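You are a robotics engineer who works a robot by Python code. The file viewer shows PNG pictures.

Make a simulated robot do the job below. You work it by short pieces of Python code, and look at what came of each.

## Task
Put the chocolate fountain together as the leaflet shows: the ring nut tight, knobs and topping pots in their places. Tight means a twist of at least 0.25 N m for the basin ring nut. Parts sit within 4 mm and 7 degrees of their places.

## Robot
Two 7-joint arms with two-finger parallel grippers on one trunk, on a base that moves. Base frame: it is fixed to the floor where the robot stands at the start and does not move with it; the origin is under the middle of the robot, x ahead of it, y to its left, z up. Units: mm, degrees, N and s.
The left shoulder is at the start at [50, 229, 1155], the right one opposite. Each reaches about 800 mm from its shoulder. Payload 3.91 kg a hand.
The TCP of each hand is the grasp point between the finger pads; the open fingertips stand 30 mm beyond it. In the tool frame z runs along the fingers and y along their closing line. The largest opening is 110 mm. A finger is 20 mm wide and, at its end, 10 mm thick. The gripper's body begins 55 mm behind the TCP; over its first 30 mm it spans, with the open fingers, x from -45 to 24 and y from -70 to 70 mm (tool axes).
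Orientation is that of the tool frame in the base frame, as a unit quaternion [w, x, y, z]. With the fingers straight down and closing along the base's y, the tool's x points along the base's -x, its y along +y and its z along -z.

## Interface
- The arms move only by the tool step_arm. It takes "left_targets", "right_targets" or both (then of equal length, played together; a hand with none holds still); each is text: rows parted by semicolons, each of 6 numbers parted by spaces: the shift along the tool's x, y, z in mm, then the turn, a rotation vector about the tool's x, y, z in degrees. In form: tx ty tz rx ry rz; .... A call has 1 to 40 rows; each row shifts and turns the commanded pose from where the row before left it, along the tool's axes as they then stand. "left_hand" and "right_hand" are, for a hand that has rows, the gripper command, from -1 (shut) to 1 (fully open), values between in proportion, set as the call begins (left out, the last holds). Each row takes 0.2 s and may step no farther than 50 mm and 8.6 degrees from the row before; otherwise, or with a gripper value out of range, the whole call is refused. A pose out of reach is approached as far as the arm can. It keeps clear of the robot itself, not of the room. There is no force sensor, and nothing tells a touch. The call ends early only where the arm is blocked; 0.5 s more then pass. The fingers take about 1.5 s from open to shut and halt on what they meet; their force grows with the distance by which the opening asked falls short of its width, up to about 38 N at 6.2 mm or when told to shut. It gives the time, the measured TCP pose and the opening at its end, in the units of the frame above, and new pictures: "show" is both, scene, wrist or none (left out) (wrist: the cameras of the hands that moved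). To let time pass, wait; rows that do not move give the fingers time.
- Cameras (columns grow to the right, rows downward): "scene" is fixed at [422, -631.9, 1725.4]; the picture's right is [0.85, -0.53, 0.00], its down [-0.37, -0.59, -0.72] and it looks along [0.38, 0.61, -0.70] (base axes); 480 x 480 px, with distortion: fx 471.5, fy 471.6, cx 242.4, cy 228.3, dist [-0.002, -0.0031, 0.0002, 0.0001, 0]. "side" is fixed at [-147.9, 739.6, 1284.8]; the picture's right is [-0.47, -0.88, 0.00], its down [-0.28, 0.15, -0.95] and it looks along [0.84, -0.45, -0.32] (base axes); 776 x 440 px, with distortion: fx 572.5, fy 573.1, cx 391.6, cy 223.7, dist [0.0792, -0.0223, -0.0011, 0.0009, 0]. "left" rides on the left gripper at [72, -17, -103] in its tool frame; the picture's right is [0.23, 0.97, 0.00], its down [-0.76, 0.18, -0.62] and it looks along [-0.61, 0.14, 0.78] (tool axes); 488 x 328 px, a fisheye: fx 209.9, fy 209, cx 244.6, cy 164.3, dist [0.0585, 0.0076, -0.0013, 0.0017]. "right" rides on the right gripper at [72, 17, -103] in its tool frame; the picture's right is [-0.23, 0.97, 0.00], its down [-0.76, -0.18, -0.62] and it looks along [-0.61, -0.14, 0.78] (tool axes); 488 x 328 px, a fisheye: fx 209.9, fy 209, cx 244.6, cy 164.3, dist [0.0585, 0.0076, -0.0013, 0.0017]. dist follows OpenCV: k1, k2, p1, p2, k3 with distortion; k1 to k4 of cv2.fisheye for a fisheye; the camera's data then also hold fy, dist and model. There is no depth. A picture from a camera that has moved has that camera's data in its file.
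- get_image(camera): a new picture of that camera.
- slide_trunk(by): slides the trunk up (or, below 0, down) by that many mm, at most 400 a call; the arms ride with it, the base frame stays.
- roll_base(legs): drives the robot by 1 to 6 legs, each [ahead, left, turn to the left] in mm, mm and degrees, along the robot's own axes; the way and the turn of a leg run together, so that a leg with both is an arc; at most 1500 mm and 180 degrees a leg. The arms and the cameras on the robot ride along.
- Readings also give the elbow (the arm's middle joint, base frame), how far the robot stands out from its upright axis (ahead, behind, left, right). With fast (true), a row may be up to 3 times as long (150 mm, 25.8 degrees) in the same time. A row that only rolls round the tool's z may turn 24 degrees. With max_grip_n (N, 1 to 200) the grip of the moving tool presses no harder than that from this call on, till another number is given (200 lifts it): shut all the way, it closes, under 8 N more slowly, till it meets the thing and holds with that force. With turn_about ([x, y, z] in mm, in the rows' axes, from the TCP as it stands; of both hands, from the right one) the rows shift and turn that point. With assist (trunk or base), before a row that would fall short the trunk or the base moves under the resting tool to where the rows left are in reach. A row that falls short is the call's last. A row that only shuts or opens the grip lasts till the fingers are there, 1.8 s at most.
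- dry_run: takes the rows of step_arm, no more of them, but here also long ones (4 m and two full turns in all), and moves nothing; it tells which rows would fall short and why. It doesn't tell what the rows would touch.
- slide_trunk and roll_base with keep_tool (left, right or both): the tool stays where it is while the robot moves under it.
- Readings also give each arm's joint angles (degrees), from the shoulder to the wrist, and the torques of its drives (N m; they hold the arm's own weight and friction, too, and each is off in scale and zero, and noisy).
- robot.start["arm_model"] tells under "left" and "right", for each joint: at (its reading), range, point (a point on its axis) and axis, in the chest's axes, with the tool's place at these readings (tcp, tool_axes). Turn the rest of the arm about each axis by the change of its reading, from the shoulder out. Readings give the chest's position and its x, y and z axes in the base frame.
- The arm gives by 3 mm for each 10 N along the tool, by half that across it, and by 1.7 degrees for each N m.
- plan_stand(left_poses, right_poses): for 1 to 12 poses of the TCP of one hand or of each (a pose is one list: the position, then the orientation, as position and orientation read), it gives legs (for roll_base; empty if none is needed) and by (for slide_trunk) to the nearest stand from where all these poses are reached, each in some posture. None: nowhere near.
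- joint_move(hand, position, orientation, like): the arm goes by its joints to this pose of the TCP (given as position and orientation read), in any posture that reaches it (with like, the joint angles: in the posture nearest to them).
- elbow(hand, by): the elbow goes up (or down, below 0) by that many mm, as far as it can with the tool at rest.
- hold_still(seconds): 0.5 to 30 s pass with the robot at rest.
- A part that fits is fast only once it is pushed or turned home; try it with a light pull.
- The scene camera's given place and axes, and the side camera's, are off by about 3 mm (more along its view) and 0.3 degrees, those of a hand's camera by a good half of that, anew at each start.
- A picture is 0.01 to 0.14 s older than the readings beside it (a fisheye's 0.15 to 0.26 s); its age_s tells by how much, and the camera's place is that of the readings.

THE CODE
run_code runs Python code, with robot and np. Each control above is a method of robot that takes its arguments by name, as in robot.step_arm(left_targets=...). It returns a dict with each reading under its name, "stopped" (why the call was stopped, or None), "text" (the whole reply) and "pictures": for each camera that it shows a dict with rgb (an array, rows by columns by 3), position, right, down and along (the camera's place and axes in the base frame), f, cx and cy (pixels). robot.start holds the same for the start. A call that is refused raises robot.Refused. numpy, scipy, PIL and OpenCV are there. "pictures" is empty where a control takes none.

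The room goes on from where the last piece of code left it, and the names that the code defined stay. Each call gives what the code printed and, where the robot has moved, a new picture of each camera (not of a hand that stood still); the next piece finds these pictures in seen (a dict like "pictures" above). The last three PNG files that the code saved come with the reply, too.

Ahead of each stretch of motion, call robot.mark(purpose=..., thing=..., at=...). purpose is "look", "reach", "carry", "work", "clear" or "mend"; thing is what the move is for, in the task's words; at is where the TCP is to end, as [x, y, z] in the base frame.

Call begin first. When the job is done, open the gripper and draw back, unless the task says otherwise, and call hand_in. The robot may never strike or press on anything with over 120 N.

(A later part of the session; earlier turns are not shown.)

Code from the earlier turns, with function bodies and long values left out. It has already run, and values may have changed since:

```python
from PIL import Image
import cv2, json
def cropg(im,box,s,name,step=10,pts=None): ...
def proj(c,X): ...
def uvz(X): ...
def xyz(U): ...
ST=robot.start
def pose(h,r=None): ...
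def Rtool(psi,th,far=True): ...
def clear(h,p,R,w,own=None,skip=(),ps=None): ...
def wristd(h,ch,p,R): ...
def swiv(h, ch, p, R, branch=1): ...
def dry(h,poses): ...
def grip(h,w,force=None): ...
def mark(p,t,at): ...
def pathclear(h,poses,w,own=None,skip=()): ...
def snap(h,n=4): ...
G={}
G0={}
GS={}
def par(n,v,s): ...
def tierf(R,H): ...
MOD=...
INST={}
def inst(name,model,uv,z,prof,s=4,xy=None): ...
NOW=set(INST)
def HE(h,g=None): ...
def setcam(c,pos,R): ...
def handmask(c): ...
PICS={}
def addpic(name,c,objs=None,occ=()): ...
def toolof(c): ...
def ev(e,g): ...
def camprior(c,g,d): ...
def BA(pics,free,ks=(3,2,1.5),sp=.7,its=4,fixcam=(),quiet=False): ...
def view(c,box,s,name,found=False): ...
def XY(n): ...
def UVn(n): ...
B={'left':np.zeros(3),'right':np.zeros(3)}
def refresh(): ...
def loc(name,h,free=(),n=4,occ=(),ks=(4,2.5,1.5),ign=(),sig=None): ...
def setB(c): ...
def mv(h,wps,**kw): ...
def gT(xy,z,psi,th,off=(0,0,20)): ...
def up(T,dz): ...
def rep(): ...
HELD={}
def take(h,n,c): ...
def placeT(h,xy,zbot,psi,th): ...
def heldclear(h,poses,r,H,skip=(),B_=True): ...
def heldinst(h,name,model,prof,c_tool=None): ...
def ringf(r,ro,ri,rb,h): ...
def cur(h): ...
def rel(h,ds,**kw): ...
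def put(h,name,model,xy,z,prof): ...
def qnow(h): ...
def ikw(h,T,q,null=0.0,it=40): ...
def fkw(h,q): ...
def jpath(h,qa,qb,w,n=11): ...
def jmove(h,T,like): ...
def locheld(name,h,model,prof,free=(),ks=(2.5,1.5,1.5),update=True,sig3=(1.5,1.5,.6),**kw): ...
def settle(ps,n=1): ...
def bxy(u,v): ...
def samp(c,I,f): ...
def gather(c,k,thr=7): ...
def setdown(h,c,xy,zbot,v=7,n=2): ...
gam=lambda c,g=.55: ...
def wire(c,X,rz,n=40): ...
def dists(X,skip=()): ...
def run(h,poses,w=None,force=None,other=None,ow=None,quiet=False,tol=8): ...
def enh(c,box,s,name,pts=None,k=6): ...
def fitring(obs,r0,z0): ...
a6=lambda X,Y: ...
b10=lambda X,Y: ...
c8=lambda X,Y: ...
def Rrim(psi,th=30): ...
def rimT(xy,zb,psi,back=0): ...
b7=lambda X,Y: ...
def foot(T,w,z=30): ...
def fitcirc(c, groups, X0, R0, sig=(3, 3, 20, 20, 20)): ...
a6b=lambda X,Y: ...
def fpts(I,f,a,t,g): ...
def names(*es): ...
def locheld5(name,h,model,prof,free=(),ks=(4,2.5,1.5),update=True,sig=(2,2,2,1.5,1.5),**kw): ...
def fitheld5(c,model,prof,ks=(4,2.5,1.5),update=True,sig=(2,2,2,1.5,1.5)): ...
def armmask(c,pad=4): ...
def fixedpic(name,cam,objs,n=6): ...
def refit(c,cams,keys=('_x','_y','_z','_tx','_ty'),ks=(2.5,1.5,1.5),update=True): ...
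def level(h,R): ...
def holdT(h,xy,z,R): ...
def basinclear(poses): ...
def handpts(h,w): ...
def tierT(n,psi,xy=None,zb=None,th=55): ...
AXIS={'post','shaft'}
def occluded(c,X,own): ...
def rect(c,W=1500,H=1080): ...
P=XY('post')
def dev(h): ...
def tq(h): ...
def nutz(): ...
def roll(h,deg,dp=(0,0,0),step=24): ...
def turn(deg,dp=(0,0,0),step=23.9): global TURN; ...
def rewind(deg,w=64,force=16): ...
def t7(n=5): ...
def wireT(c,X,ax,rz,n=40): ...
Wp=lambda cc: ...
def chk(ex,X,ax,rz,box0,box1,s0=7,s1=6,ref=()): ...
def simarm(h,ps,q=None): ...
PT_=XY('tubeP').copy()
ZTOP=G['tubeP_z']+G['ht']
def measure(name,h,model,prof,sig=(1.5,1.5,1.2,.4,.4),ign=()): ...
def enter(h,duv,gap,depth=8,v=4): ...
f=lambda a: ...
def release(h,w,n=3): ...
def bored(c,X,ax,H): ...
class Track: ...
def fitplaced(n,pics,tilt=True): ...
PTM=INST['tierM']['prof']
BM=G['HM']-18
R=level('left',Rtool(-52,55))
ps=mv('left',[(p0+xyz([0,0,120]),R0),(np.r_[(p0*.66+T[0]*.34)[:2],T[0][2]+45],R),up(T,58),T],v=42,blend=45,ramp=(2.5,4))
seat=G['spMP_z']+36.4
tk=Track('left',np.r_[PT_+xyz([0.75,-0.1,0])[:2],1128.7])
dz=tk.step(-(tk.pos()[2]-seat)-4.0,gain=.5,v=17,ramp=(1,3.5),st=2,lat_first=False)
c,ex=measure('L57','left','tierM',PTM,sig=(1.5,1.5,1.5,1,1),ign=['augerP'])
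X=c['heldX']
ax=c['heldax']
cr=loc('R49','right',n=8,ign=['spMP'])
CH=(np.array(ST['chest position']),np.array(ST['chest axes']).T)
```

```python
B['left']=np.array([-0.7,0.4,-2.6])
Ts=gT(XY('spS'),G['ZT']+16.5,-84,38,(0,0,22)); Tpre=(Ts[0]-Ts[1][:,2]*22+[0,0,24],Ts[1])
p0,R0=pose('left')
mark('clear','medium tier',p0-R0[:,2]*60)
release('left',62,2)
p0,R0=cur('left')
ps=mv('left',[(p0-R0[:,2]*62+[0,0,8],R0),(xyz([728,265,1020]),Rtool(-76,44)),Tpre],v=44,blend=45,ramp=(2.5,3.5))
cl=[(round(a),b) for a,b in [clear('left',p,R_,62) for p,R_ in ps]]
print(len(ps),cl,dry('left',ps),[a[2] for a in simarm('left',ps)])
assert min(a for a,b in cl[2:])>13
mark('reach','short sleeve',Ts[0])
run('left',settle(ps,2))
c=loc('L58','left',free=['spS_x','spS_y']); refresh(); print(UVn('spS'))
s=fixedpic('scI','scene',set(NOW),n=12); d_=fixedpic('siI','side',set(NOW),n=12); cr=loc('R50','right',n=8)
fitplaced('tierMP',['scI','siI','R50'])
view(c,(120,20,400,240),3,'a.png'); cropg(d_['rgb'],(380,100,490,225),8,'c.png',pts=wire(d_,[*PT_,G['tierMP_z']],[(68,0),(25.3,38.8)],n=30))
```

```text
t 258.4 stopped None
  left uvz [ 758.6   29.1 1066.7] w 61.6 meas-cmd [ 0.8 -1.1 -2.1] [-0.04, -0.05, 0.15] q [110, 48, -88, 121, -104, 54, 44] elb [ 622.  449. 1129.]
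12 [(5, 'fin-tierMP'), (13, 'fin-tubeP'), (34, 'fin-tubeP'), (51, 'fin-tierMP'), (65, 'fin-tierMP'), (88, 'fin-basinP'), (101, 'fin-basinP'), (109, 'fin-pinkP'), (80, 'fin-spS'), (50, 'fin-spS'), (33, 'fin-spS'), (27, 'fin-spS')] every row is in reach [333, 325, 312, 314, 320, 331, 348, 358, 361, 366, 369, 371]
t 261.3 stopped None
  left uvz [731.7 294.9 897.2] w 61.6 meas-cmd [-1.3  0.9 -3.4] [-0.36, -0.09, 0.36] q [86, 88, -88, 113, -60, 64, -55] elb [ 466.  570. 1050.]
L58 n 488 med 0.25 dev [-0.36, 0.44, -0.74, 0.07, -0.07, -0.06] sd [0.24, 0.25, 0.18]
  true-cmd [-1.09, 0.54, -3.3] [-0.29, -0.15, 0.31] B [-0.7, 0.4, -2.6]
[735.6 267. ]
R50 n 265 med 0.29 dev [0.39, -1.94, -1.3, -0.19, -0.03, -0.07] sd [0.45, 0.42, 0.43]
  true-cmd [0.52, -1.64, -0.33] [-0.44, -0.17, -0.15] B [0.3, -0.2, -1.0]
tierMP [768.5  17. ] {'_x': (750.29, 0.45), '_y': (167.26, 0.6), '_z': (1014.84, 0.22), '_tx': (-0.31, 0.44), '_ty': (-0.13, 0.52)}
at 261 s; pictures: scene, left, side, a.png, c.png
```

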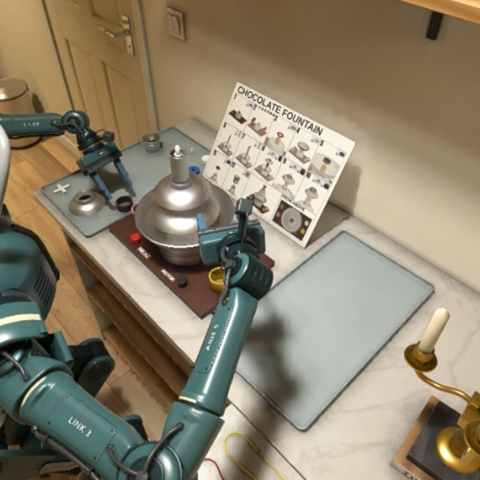

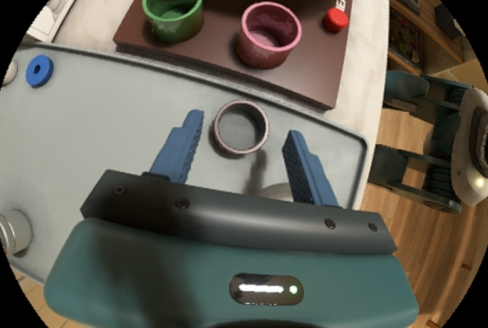

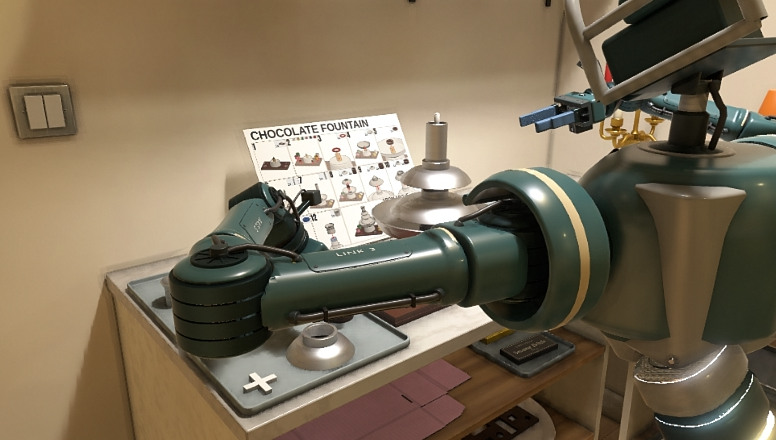

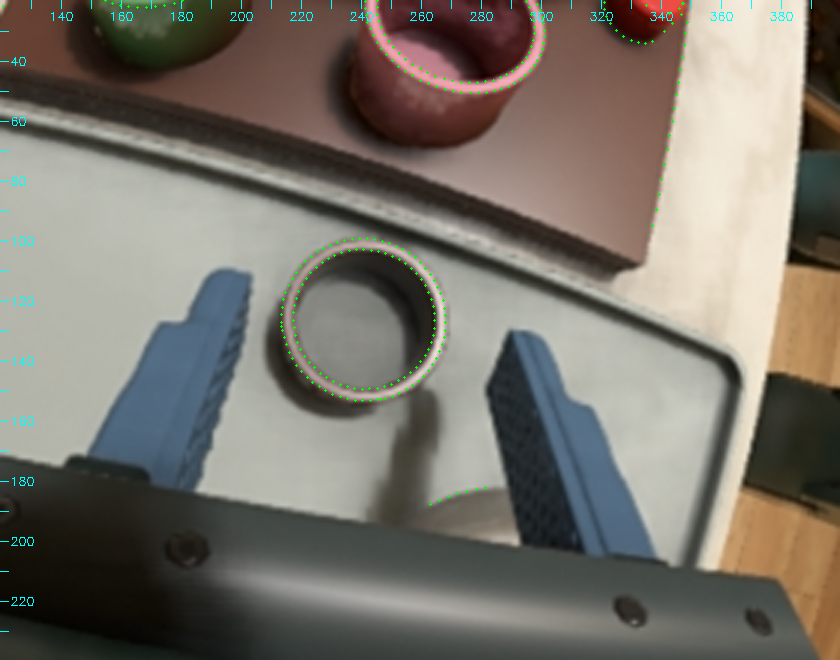

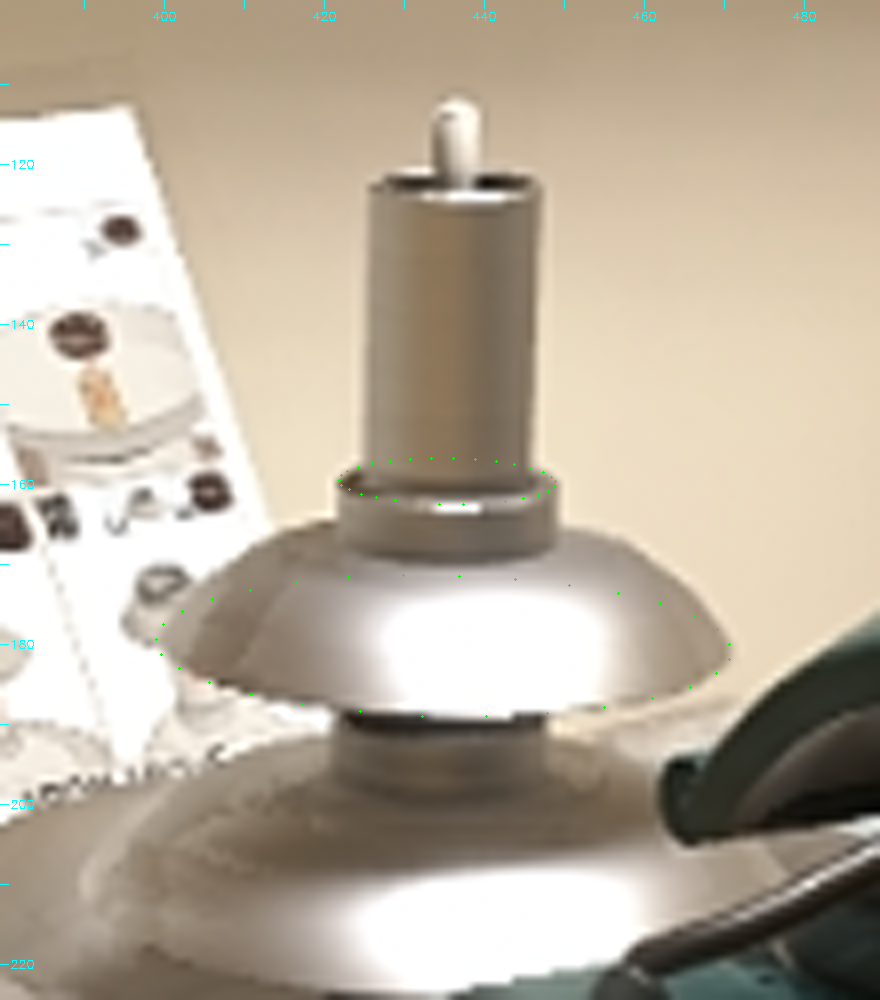

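```python
B['left']=np.array([-0.9,0.4,-3.2])
Ts=gT(XY('spS'),G['ZT']+16.8,-84,38,(0,0,22))
ps=mv('left',[Ts],v=17,ramp=(1.5,2.5)); print(pathclear('left',ps,62,own='spS'))
run('left',ps)
grip('left',0,force=28)
c=loc('L59','left',ign=['spS'])
take('left','spS',c)
PSS=[(24,0,22)]
c=locheld5('L60','left','spS',PSS,sig=(1.5,1.5,.4,.7,.7))
view(c,(170,70,340,230),5,'a.png')
tp,tR=toolof(c); a=tR@HELD['left']['ax']*.4+np.array([0,0,.6]); HELD['left']['ax']=tR.T@(a/np.linalg.norm(a))
p0,R0=cur('left')
R=level('left',Rtool(-58,38)); B['left']=np.array([0.2,-0.2,-1.6]); T=holdT('left',PT_,ZTOP+7,R)
ps=mv('left',[(p0+xyz([0,0,120]),R0),(np.r_[(p0*.6+T[0]*.4)[:2],T[0][2]+22],R),up(T,42),T],v=43,blend=36,ramp=(2,3.5))
hc=heldclear('left',ps,24,22); hh=[round(clear('left',p,R_,48)[0]) for p,R_ in ps]
print(len(ps),hc,hh,dry('left',ps))
```

```text
(16.0, 'fin-rim', 4)
t 262.8 stopped None
  left uvz [734.6 279.3 857.2] w 61.6 meas-cmd [-0.3 -0.7 -3. ] [-0.32, -0.21, 0.48] q [82, 86, -90, 113, -63, 58, -56] elb [ 477.  566. 1047.]
t 263.7 stopped None
  left uvz [735.2 279.7 858.7] w 47.6 meas-cmd [ 0.3 -0.2 -1.5] [-0.06, 0.32, 0.4] q [82, 86, -90, 113, -63, 58, -55] elb [ 482.  565. 1047.]
L59 n 153 med 0.12 dev [-0.89, 0.54, -0.71, 0.03, 0.0, -0.02] sd [0.23, 0.24, 0.29]
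  true-cmd [-0.18, 0.54, -2.38] [-0.03, 0.27, 0.37] B [-0.9, 0.4, -3.2]
held offset [-10.9   0.7  35.8]
L60 n 152 med 0.12 dev [-0.89, 0.54, -0.71, 0.03, 0.0, -0.02] sd [0.23, 0.24, 0.29]
  true-cmd [-0.18, 0.53, -2.38] [-0.03, 0.26, 0.37] B [-0.9, 0.4, -3.2]
  held at uvz [735.97, 267.34, 822.32] lean uv deg [-0.04, -0.36] in tool [-11.41, 0.24, 36.07] was [-10.89, 0.65, 35.84] sd [0.24, 0.23, 0.28, 0.61, 0.67]
15 [(6.6, 'rim', 0), (32.8, 'rim', 1), (52.8, 'pinkP', 2), (84.6, 'pinkP', 3), (91.3, 'basinP', 4), (101.0, 'basinP', 5), (111.0, 'tierMP', 6), (119.6, 'tierMP', 7), (107.6, 'tubeP', 8), (74.4, 'tubeP', 9), (43.2, 'augerP', 10), (25.5, 'augerP', 11), (22.2, 'augerP', 12), (13.7, 'tubeP', 13), (8.0, 'tubeP', 14)] [24, 50, 76, 105, 110, 122, 126, 132, 113, 86, 58, 40, 27, 19, 15] every row is in reach
at 264 s; pictures: scene, left, side, a.png
```

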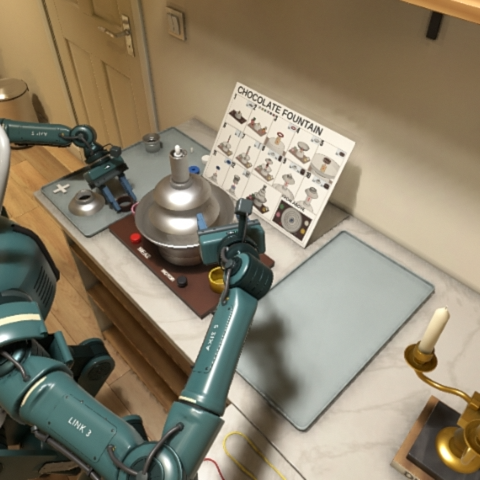

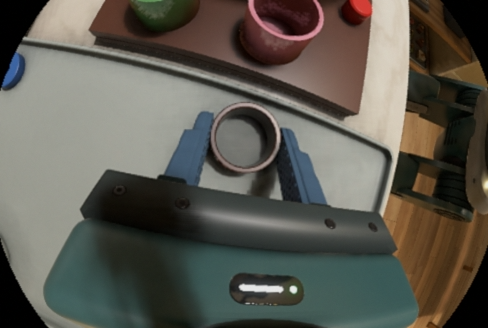

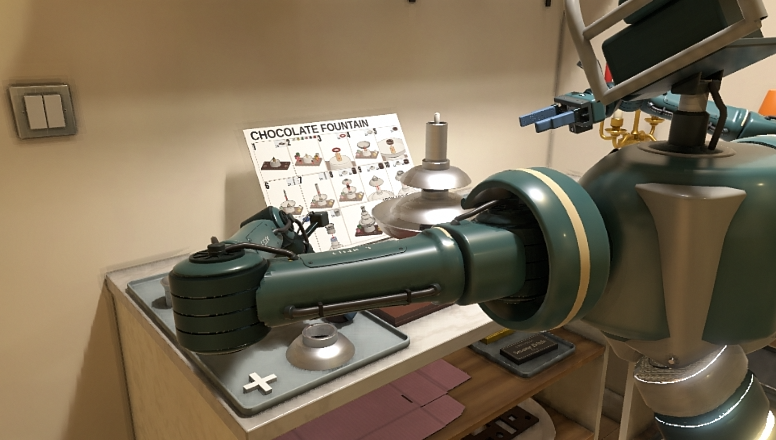

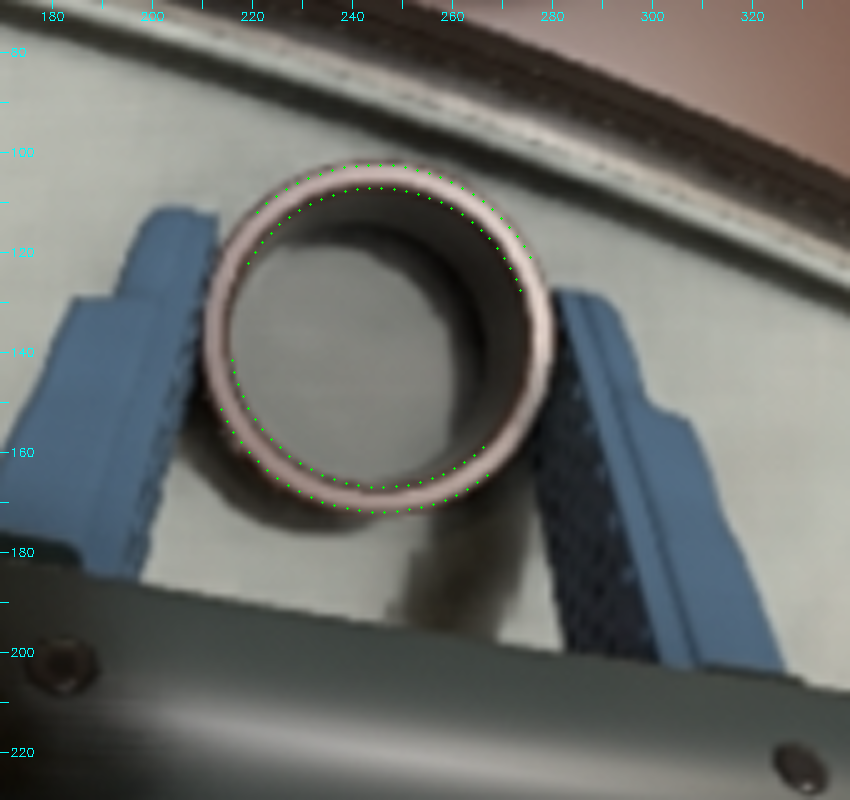

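```python
seat=G['tierMP_z']+38.8+1
mark('carry','short sleeve',holdT('left',PT_,seat,R)[0])
run('left',settle(ps,2))
c,ex=measure('L61','left','spS',PSS,sig=(1.5,1.5,1.2,.5,.5))
X=c['heldX'];ax=c['heldax']
cropg(gam(c,.7),(200,95,295,190),9,'a.png',pts=wire(c,[*PT_,ZTOP],[(20,0),(16.85,0)],n=70)+wire(c,[*P,1140.3],[(5,0)],n=24))
chk(ex,X,ax,[(24,0),(24,22)],(155,120,205,175),(412,95,462,140),11,12,ref=[(20,ZTOP),(20,ZTOP-30)])
print([f(clear('left',cur('left')[0]+[0,0,-dz_],cur('left')[1],48,own='tubeP')) for dz_ in (40,60,X[2]-seat+2)])
```

```text
t 267.4 stopped None
  left uvz [ 761.2   27.8 1164.2] w 47.6 meas-cmd [-0.4 -1.4 -2.1] [-0.16, 0.02, -0.06] q [117, 36, -77, 95, -76, 79, 20] elb [ 635.  388. 1176.]
L61 n 123 med 0.25 dev [-0.25, 0.6, -0.55, 0.05, 0.05, 0.0] sd [0.54, 0.59, 0.51]
  true-cmd [-0.21, -0.56, -2.51] [-0.1, 0.1, -0.02] B [-0.2, -1.05, -2.3]
  held at uvz [769.03, 16.8, 1129.22] lean uv deg [0.15, -0.13] in tool [-10.4, -0.37, 35.81] was [-11.41, 0.24, 36.07] sd [0.18, 0.2, 0.36, 0.48, 0.49]
  refit uvz [769.06, 16.85, 1129.11] lean [0.22, -0.16] in tool [-10.49, -0.42, 35.88] sd [0.17, 0.19, 0.24, 0.45, 0.45]
  to axis uv [-0.3  0.5] (hand only [-0.3  0.5] )
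[(18.5, 'fin-augerP'), (19.8, 'fin-tierMP'), (3.4, 'fin-tierMP')]
at 267 s; pictures: scene, left, side, a.png, b.png, c.png
```

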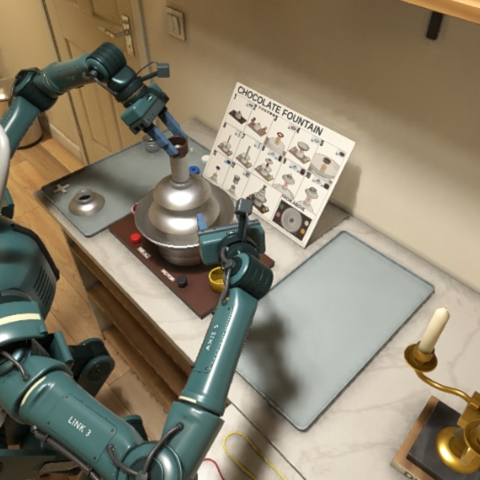

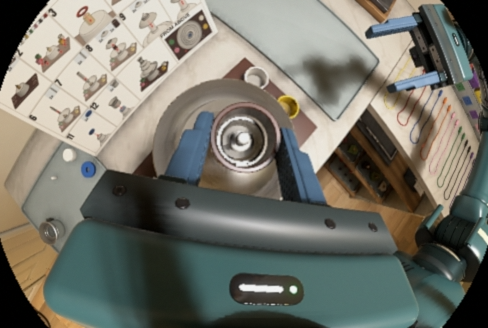

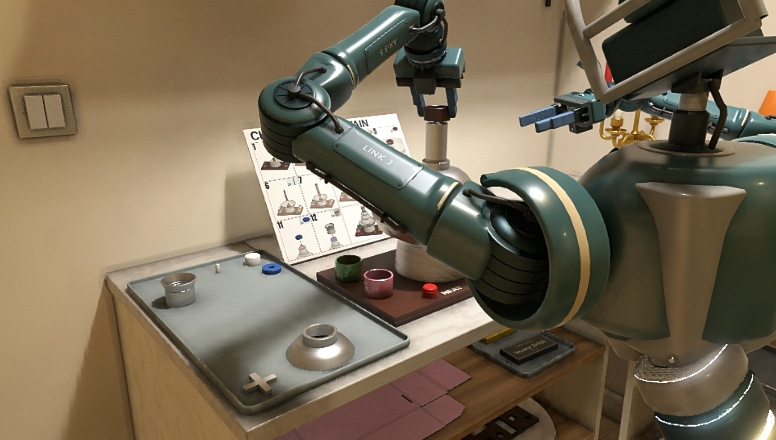

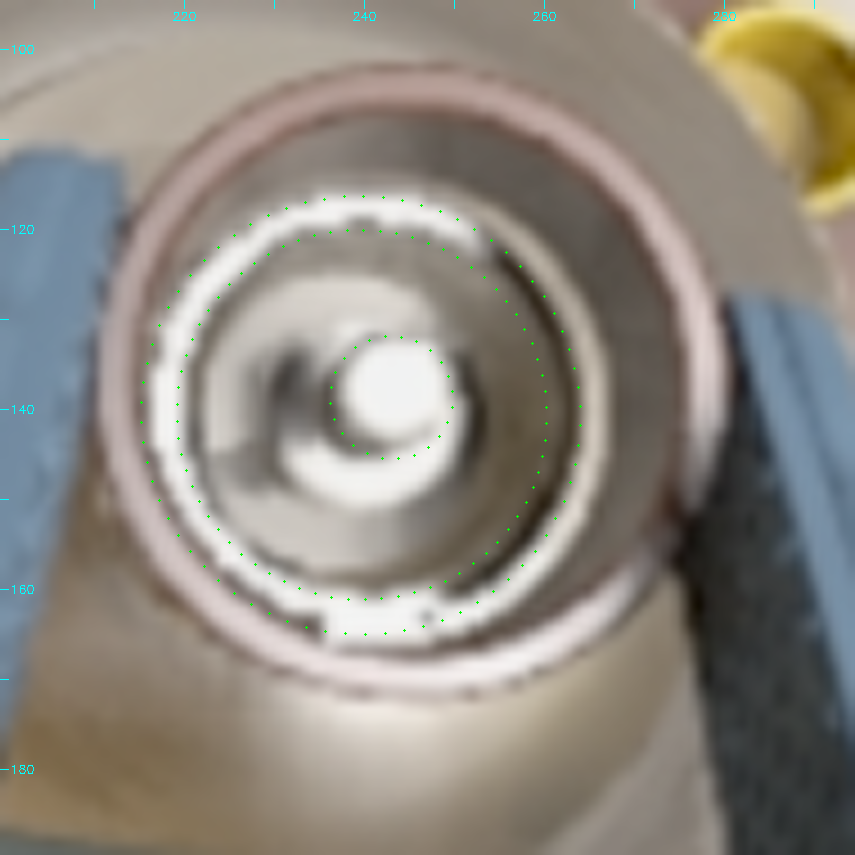

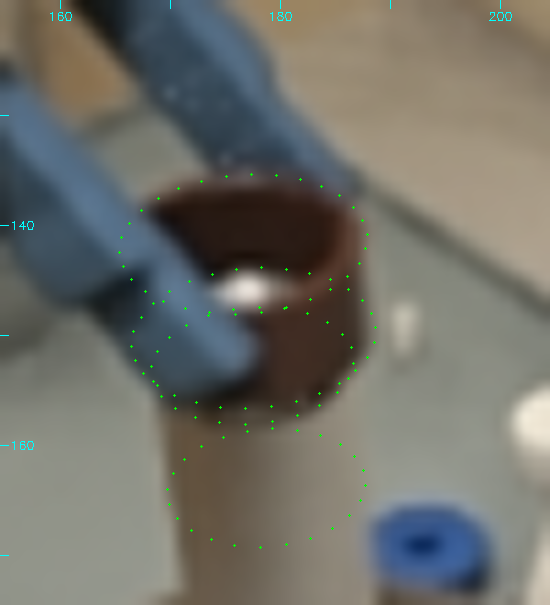

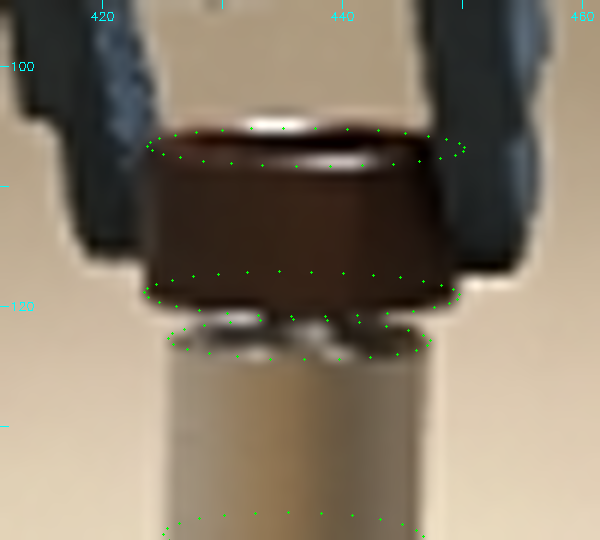

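```python
tk=Track('left',X)
dz=tk.step(-15,gain=.7,v=4)
assert dz<1.0
dz=tk.step(-(tk.pos()[2]-seat)-4.0,gain=.5,v=16,ramp=(1,3.5),st=2,lat_first=False)
c,ex=measure('L62','left','spS',PSS,sig=(1.5,1.5,1.2,.5,.5),ign=['augerP'])
X=c['heldX'];ax=c['heldax']
cr=loc('R51','right',n=8)
cropg(gam(cr,.8),(180,35,260,115),10,'a.png',pts=wireT(cr,X,ax,[(24,0),(24,22)],n=40))
cropg(ex[1]['rgb'],(405,110,470,185),11,'b.png',pts=wireT(ex[1],X,ax,[(24,0),(24,22)],n=30))
CH=(np.array(ST['chest position']),np.array(ST['chest axes']).T)
for th in (40,55):
  for psi in (-55,-70,-85,-100):
    T=tierT('tierS',psi,th=th); s=swiv('left',CH,*T); print(th,psi,round(wristd('left',CH,*T)),None if s is None else (round(s[0]),s[1].astype(int).tolist(),s[2].astype(int).tolist()))
```

```text
268.7 z 1114.7 err [-0.9 -0. ] dev [ 0.1 -1.1 -1.5] [11.2 -0.2  5.3 -2.2]
270.6 z 1053.3 err [ 0.2 -1.6] dev [-0.5  0.5  1.1] [ 8.2 -0.8  2.8 -0.7]
L62 n 241 med 0.27 dev [0.38, -0.95, -0.59, 0.16, 0.21, -0.01] sd [0.11, 0.12, 0.24]
  true-cmd [0.35, -0.72, 1.57] [-0.11, -0.09, 0.04] B [-0.33, 0.15, -0.01]
  held at uvz [769.17, 16.87, 1054.3] lean uv deg [-0.02, -0.08] in tool [-10.35, -0.54, 35.81] was [-10.4, -0.37, 35.81] sd [0.46, 0.33, 1.2, 0.5, 0.5]
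  refit uvz [769.12, 16.86, 1054.78] lean [-0.02, -0.08] in tool [-10.06, -0.5, 35.43] sd [0.45, 0.33, 0.81, 0.5, 0.5]
  to axis uv [-0.4  0.5] (hand only [-0.5  0.4] )
R51 n 261 med 0.26 dev [0.79, -2.04, -1.51, -0.18, -0.01, -0.1] sd [0.47, 0.41, 0.43]
  true-cmd [0.44, -1.78, -0.59] [-0.43, -0.16, -0.18] B [0.3, -0.2, -1.0]
40 -55 282 (11, [64, 118, -80, 133, -62, 39, -45], [322, 574, 1112])
40 -70 315 (19, [63, 113, -78, 125, -52, 50, -64], [345, 579, 1104])
40 -85 346 (25, [61, 108, -74, 119, -48, 61, -77], [374, 582, 1094])
40 -100 373 (32, [59, 101, -70, 112, -48, 72, -87], [406, 582, 1080])
55 -55 297 (15, [62, 121, -90, 129, -27, 30, -85], [306, 569, 1120])
55 -70 338 (24, [51, 116, -80, 120, -19, 44, -99], [347, 574, 1130])
55 -85 375 (32, [37, 110, -66, 112, -19, 58, -106], [389, 575, 1129])
55 -100 407 (40, [55, 100, -74, 104, -31, 74, -103], [412, 581, 1079])
at 271 s; pictures: scene, left, side, a.png, b.png
```

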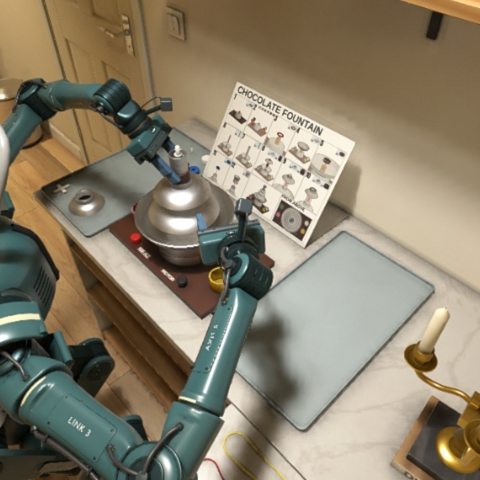

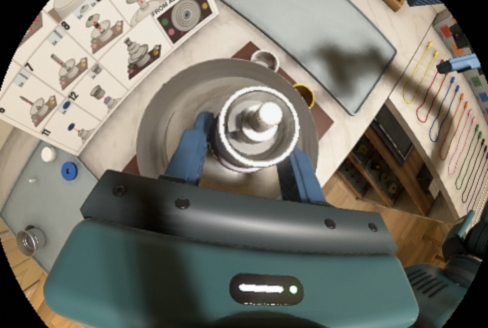

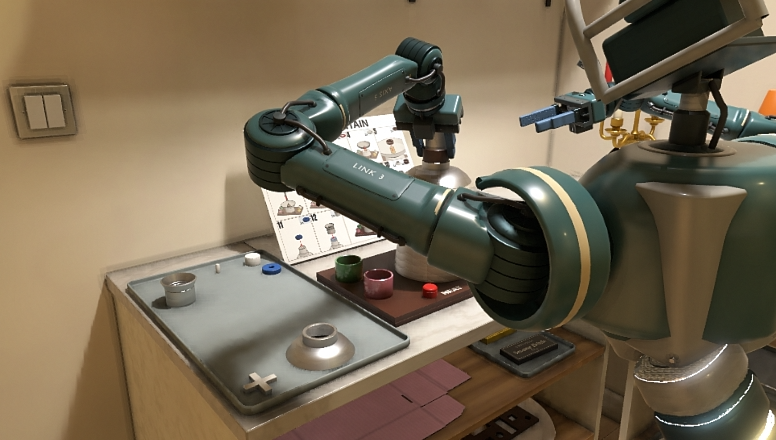

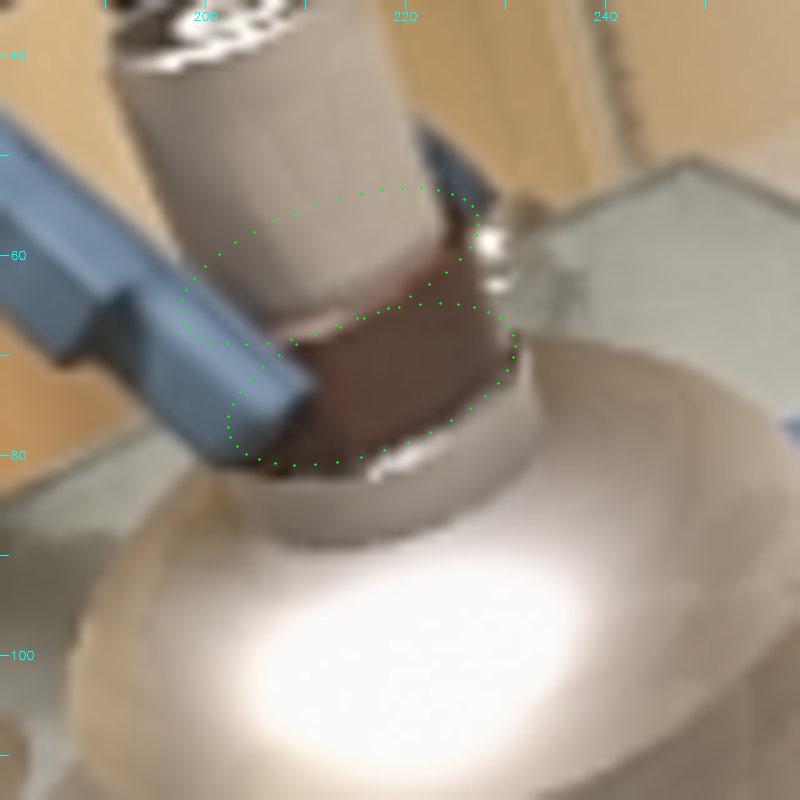

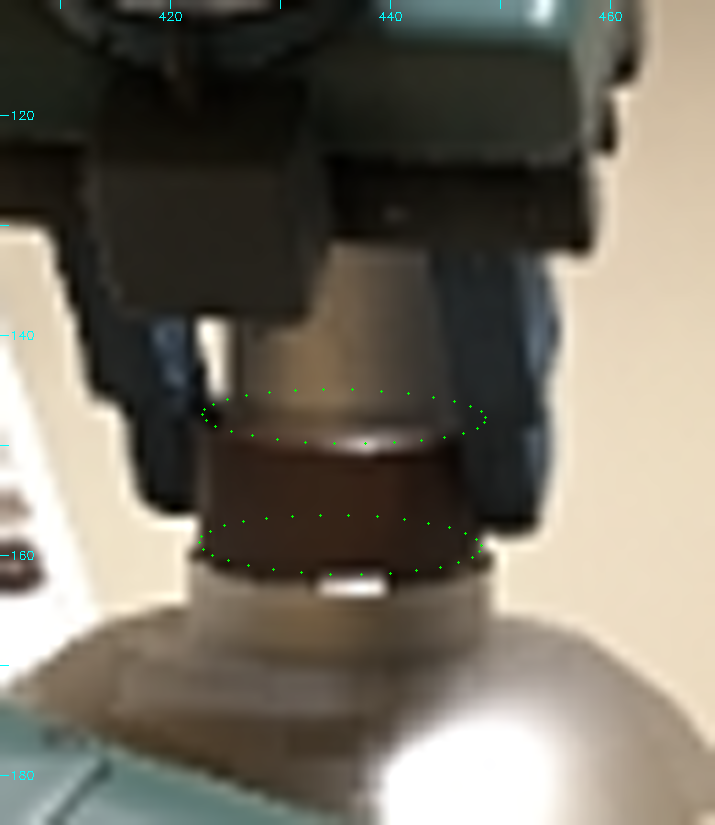

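```python
par('spSP_z',1054.0,1); put('left','spSP','spS',PT_,'spSP_z',PSS); AXIS.add('spSP')
B['left']=np.array([-0.9,0.4,-2.8])
Tm=tierT('tierS',-75); Tpre=(Tm[0]-Tm[1][:,2]*14+[0,0,32],Tm[1])
p0,R0=pose('left')
mark('clear','short sleeve',p0-R0[:,2]*60)
release('left',63,2)
p0,R0=cur('left')
ps=mv('left',[(p0-R0[:,2]*50+xyz([-14,22,6]),R0),(xyz([690,290,1030]),Rtool(-73,48)),Tpre],v=44,blend=45,ramp=(2.5,3.5))
cl=[(round(a),b) for a,b in [clear('left',p,R_,63) for p,R_ in ps]]
print(len(ps),cl,dry('left',ps),[a[2] for a in simarm('left',ps)])
assert min(a for a,b in cl[2:])>13
mark('reach','small tier',Tm[0])
run('left',settle(ps,2))
c=loc('L63','left',free=['tierS_x','tierS_y']); refresh(); print(UVn('tierS'))
s=fixedpic('scJ','scene',set(NOW),n=12); d_=fixedpic('siJ','side',set(NOW),n=12); cr=loc('R52','right',n=8)
fitplaced('spSP',['scJ','siJ','R52'],tilt=False)
view(c,(120,20,400,240),3,'a.png'); cropg(d_['rgb'],(390,100,480,200),9,'c.png',pts=wire(d_,[*PT_,G['spSP_z']],[(24,0),(24,22)],n=30))
```

```text
t 271.3 stopped None
  left uvz [ 760.6   29.3 1086.8] w 63.6 meas-cmd [-0.3 -0.3 -2.6] [0.1, 0.07, 0.03] q [110, 40, -80, 106, -83, 72, 24] elb [ 642.  408. 1142.]
14 [(7, 'fin-spSP'), (14, 'fin-tubeP'), (38, 'fin-tubeP'), (70, 'fin-spSP'), (83, 'fin-tierMP'), (103, 'fin-tierMP'), (120, 'fin-basinP'), (136, 'fin-basinP'), (140, 'fin-tierS'), (104, 'fin-tierS'), (69, 'fin-tierS'), (46, 'fin-tierS'), (33, 'fin-tierS'), (29, 'fin-tierS')] every row is in reach [397, 391, 378, 356, 338, 327, 322, 324, 326, 327, 333, 342, 348, 350]
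t 274.5 stopped None
  left uvz [651.9 379.6 911.3] w 63.6 meas-cmd [-1.8 -0.5 -2.4] [0.05, 0.15, -0.01] q [94, 117, -98, 118, -41, 66, -75] elb [ 314.  578. 1038.]
L63 n 273 med 0.19 dev [0.01, 0.73, -1.97, 0.11, 0.01, 0.05] sd [0.56, 0.58, 0.34]
  true-cmd [-1.67, 0.41, -3.75] [0.18, 0.07, 0.12] B [-0.9, 0.4, -2.8]
[660.6 352.7]
R52 n 267 med 0.28 dev [0.5, -2.5, -2.95, -0.29, 0.0, -0.09] sd [0.45, 0.43, 0.44]
  true-cmd [0.38, -2.26, -1.5] [-0.51, -0.15, -0.18] B [0.3, -0.2, -1.0]
spSP [768.5  17.9] {'_x': (750.14, 0.35), '_y': (168.14, 0.51), '_z': (1054.22, 0.35)}
at 275 s; pictures: scene, left, side, a.png, c.png
```

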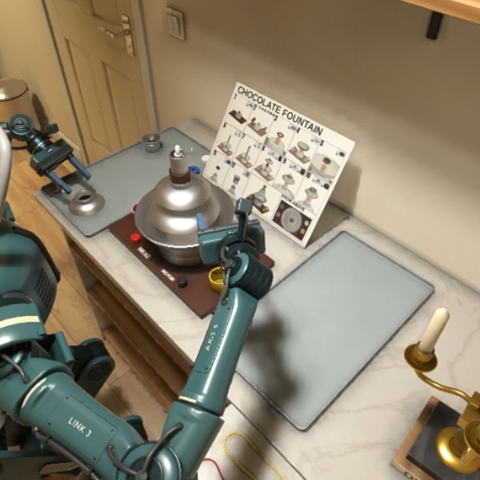

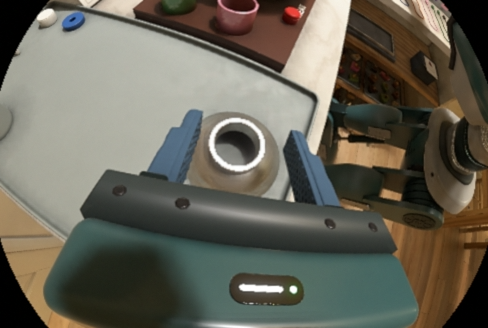

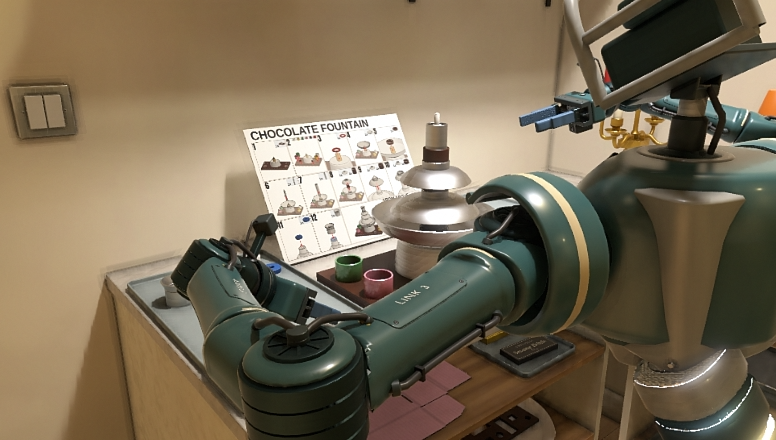

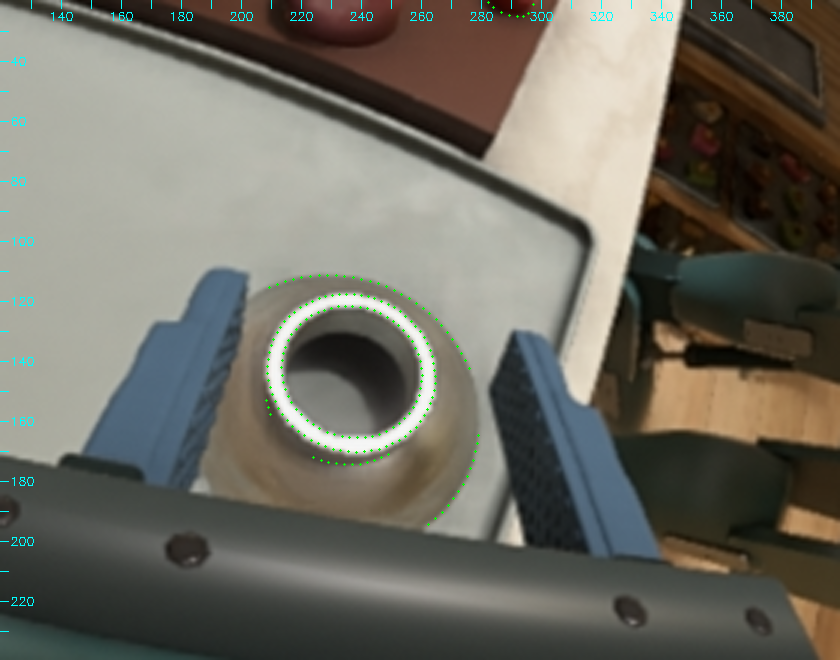

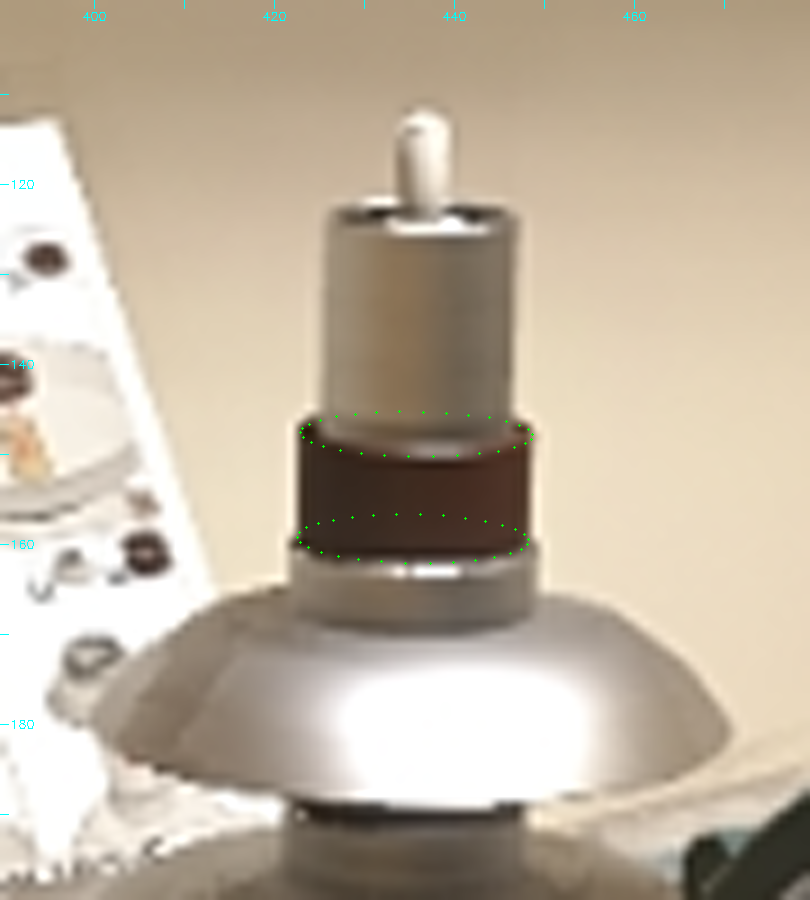

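```python
names_=['siE','siF','siG','siH','siI','siJ']
ims=[cv2.resize(np.ascontiguousarray(PICS[n]['rgb'][106:136,420:452]),None,fx=10,fy=10,interpolation=cv2.INTER_CUBIC) for n in names_]
Image.fromarray(np.concatenate([np.concatenate(ims[:3],1),np.concatenate(ims[3:],1)],0)).save('a.png')
names_=['R46','R47','R48','R49','R50','R51','R52']
ims=[]
for n in names_:
    cc=PICS[n]; u0,v0=proj(cc,np.array([[*PT_,ZTOP]]))[0]; M=np.array([[8,0,140-8*u0],[0,8,160-8*v0]])
    ims.append(cv2.warpAffine(cc['rgb'],M,(280,300),flags=cv2.INTER_CUBIC))
ims.append(ims[0]*0)
Image.fromarray(np.concatenate([np.concatenate(ims[:4],1),np.concatenate(ims[4:],1)],0)).save('b.png')
for n in ['siE','siF','siG','siH','siI','siJ']:
    g=PICS[n]['f32'].mean(2); print(n,g[118:129,428:431].mean(1).round().astype(int).tolist(),g[109:116,435:439].mean(1).round().astype(int).tolist())
```

```text
siE [178, 179, 182, 186, 90, 97, 127, 132, 131, 131, 132] [158, 160, 159, 183, 241, 205, 221]
siF [179, 180, 183, 186, 89, 97, 125, 129, 128, 128, 129] [160, 161, 160, 184, 241, 203, 220]
siG [179, 180, 183, 187, 90, 98, 125, 129, 129, 129, 129] [161, 162, 161, 185, 242, 203, 220]
siH [179, 181, 184, 187, 89, 97, 126, 131, 130, 130, 130] [161, 163, 161, 185, 242, 203, 220]
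siI [179, 180, 183, 187, 86, 94, 129, 133, 132, 132, 133] [161, 163, 161, 185, 242, 204, 220]
siJ [178, 179, 181, 183, 189, 109, 84, 132, 132, 132, 132] [160, 162, 160, 186, 242, 207, 222]
at 275 s; pictures: a.png, b.png
```

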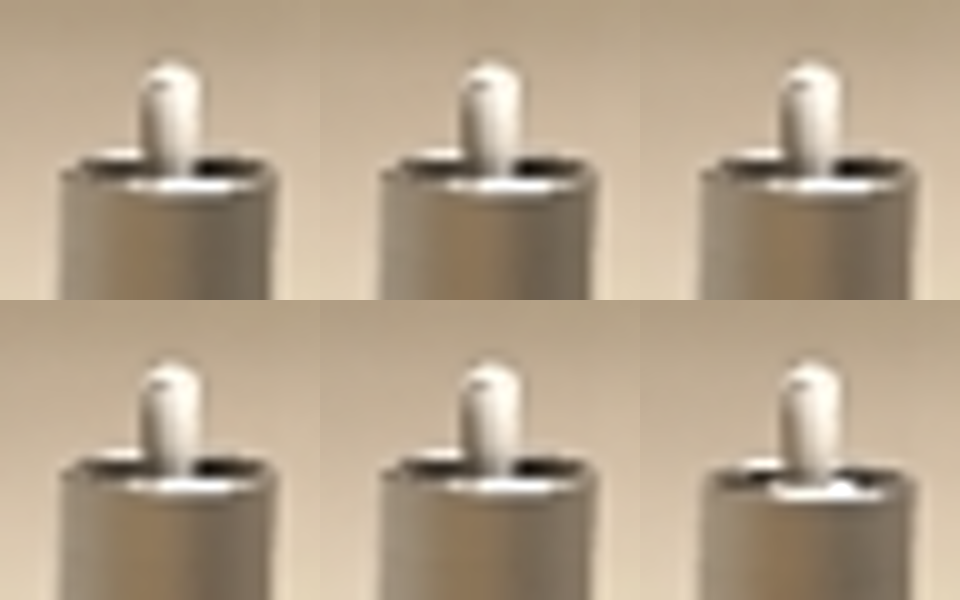

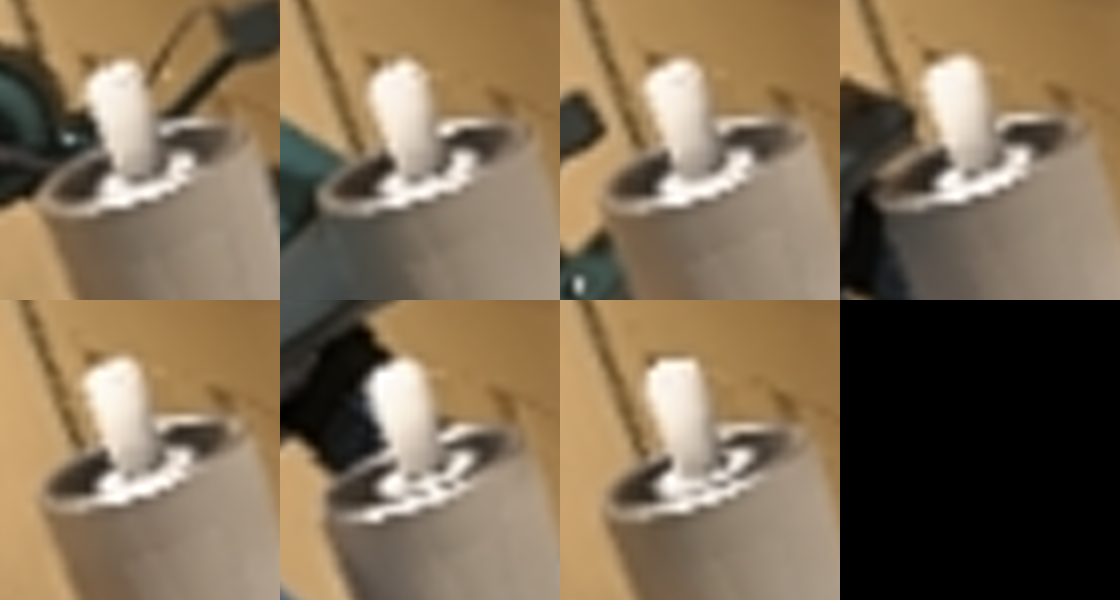

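```python
INST['tubeP']['m']='tubetop'; MOD['tubetop']=[('far','rto','ht'),('sil','rt','ht-30','ht-4'),('in','rti','ht')]
def edgey(n,x0,x1,y0,y1):
    g=PICS[n]['f32'].mean(2)[y0:y1,x0:x1].mean(1); gg=-np.diff(g); i=np.argmax(gg); w=np.clip(gg[max(i-1,0):i+2],0,None); return y0+.5+(w*np.arange(max(i-1,0),i+2)).sum()/w.sum()
for xs in ((427,430),(442,445)):
    print([round(edgey(n,*xs,117,127),2) for n in ['siE','siI','siJ']])
print('px per mm',(proj(PICS['siJ'],np.array([[*PT_,1120.]]))-proj(PICS['siJ'],np.array([[*PT_,1121.]]))).round(3))
c62=PICS['L62']; G['tubeP_z']=G0['tubeP_z']=924; GS['tubeP_z']=2
sd=BA(['siJ','scJ','R52'],['tubeP_z'],ks=(2,1.5),fixcam=['siJ','scJ','R52'],quiet=True); print(G['tubeP_z'],sd)
B['left']=np.array([-1.2,0.3,-3.5])
Tm=up(tierT('tierS',-75),0.6)
ps=mv('left',[Tm],v=16,ramp=(1.5,2.5))
run('left',ps)
grip('left',0,force=200)
c=loc('L64','left',ign=['tierS'])
take('left','tierS',c)
PTS=INST['tierS']['prof']
c=locheld5('L65','left','tierS',PTS,sig=(1.5,1.5,.4,.7,.7))
view(c,(150,60,350,230),4.5,'a.png')
```

```text
[np.float64(121.63), np.float64(121.65), np.float64(122.69)]
[np.float64(121.36), np.float64(121.36), np.float64(122.47)]
px per mm [[-0.   0.5]]
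923.5210022665814 {'tubeP_z': np.float64(0.35352481441096084)}
t 275.9 stopped None
  left uvz [656.2 367.9 872.4] w 63.6 meas-cmd [-1.  -0.7 -2.6] [0.05, 0.15, -0.01] q [92, 114, -104, 118, -42, 59, -80] elb [ 325.  580. 1040.]
t 277.0 stopped None
  left uvz [656.  367.9 872.6] w 50.3 meas-cmd [-1.2 -0.8 -2.4] [0.05, 0.15, -0.01] q [92, 114, -104, 118, -42, 59, -80] elb [ 325.  580. 1040.]
L64 n 32 med 0.10 dev [-0.3, -0.02, 0.15, -0.01, -0.01, -0.02] sd [0.49, 0.68, 0.51]
  true-cmd [-1.24, -0.56, -1.68] [0.03, 0.08, 0.12] B [-1.2, 0.3, -3.5]
held offset [-32.1  -0.4  42.2]
L65 n 32 med 0.11 dev [-0.3, -0.01, 0.14, -0.01, -0.01, -0.02] sd [0.49, 0.68, 0.52]
  true-cmd [-1.24, -0.56, -1.69] [0.03, 0.08, 0.12] B [-1.2, 0.3, -3.5]
  held at uvz [660.43, 351.26, 823.35] lean uv deg [-0.04, 0.8] in tool [-30.87, 0.07, 42.95] was [-32.08, -0.43, 42.16] sd [0.2, 0.29, 0.28, 0.39, 0.36]
at 277 s; pictures: scene, left, side, a.png
```

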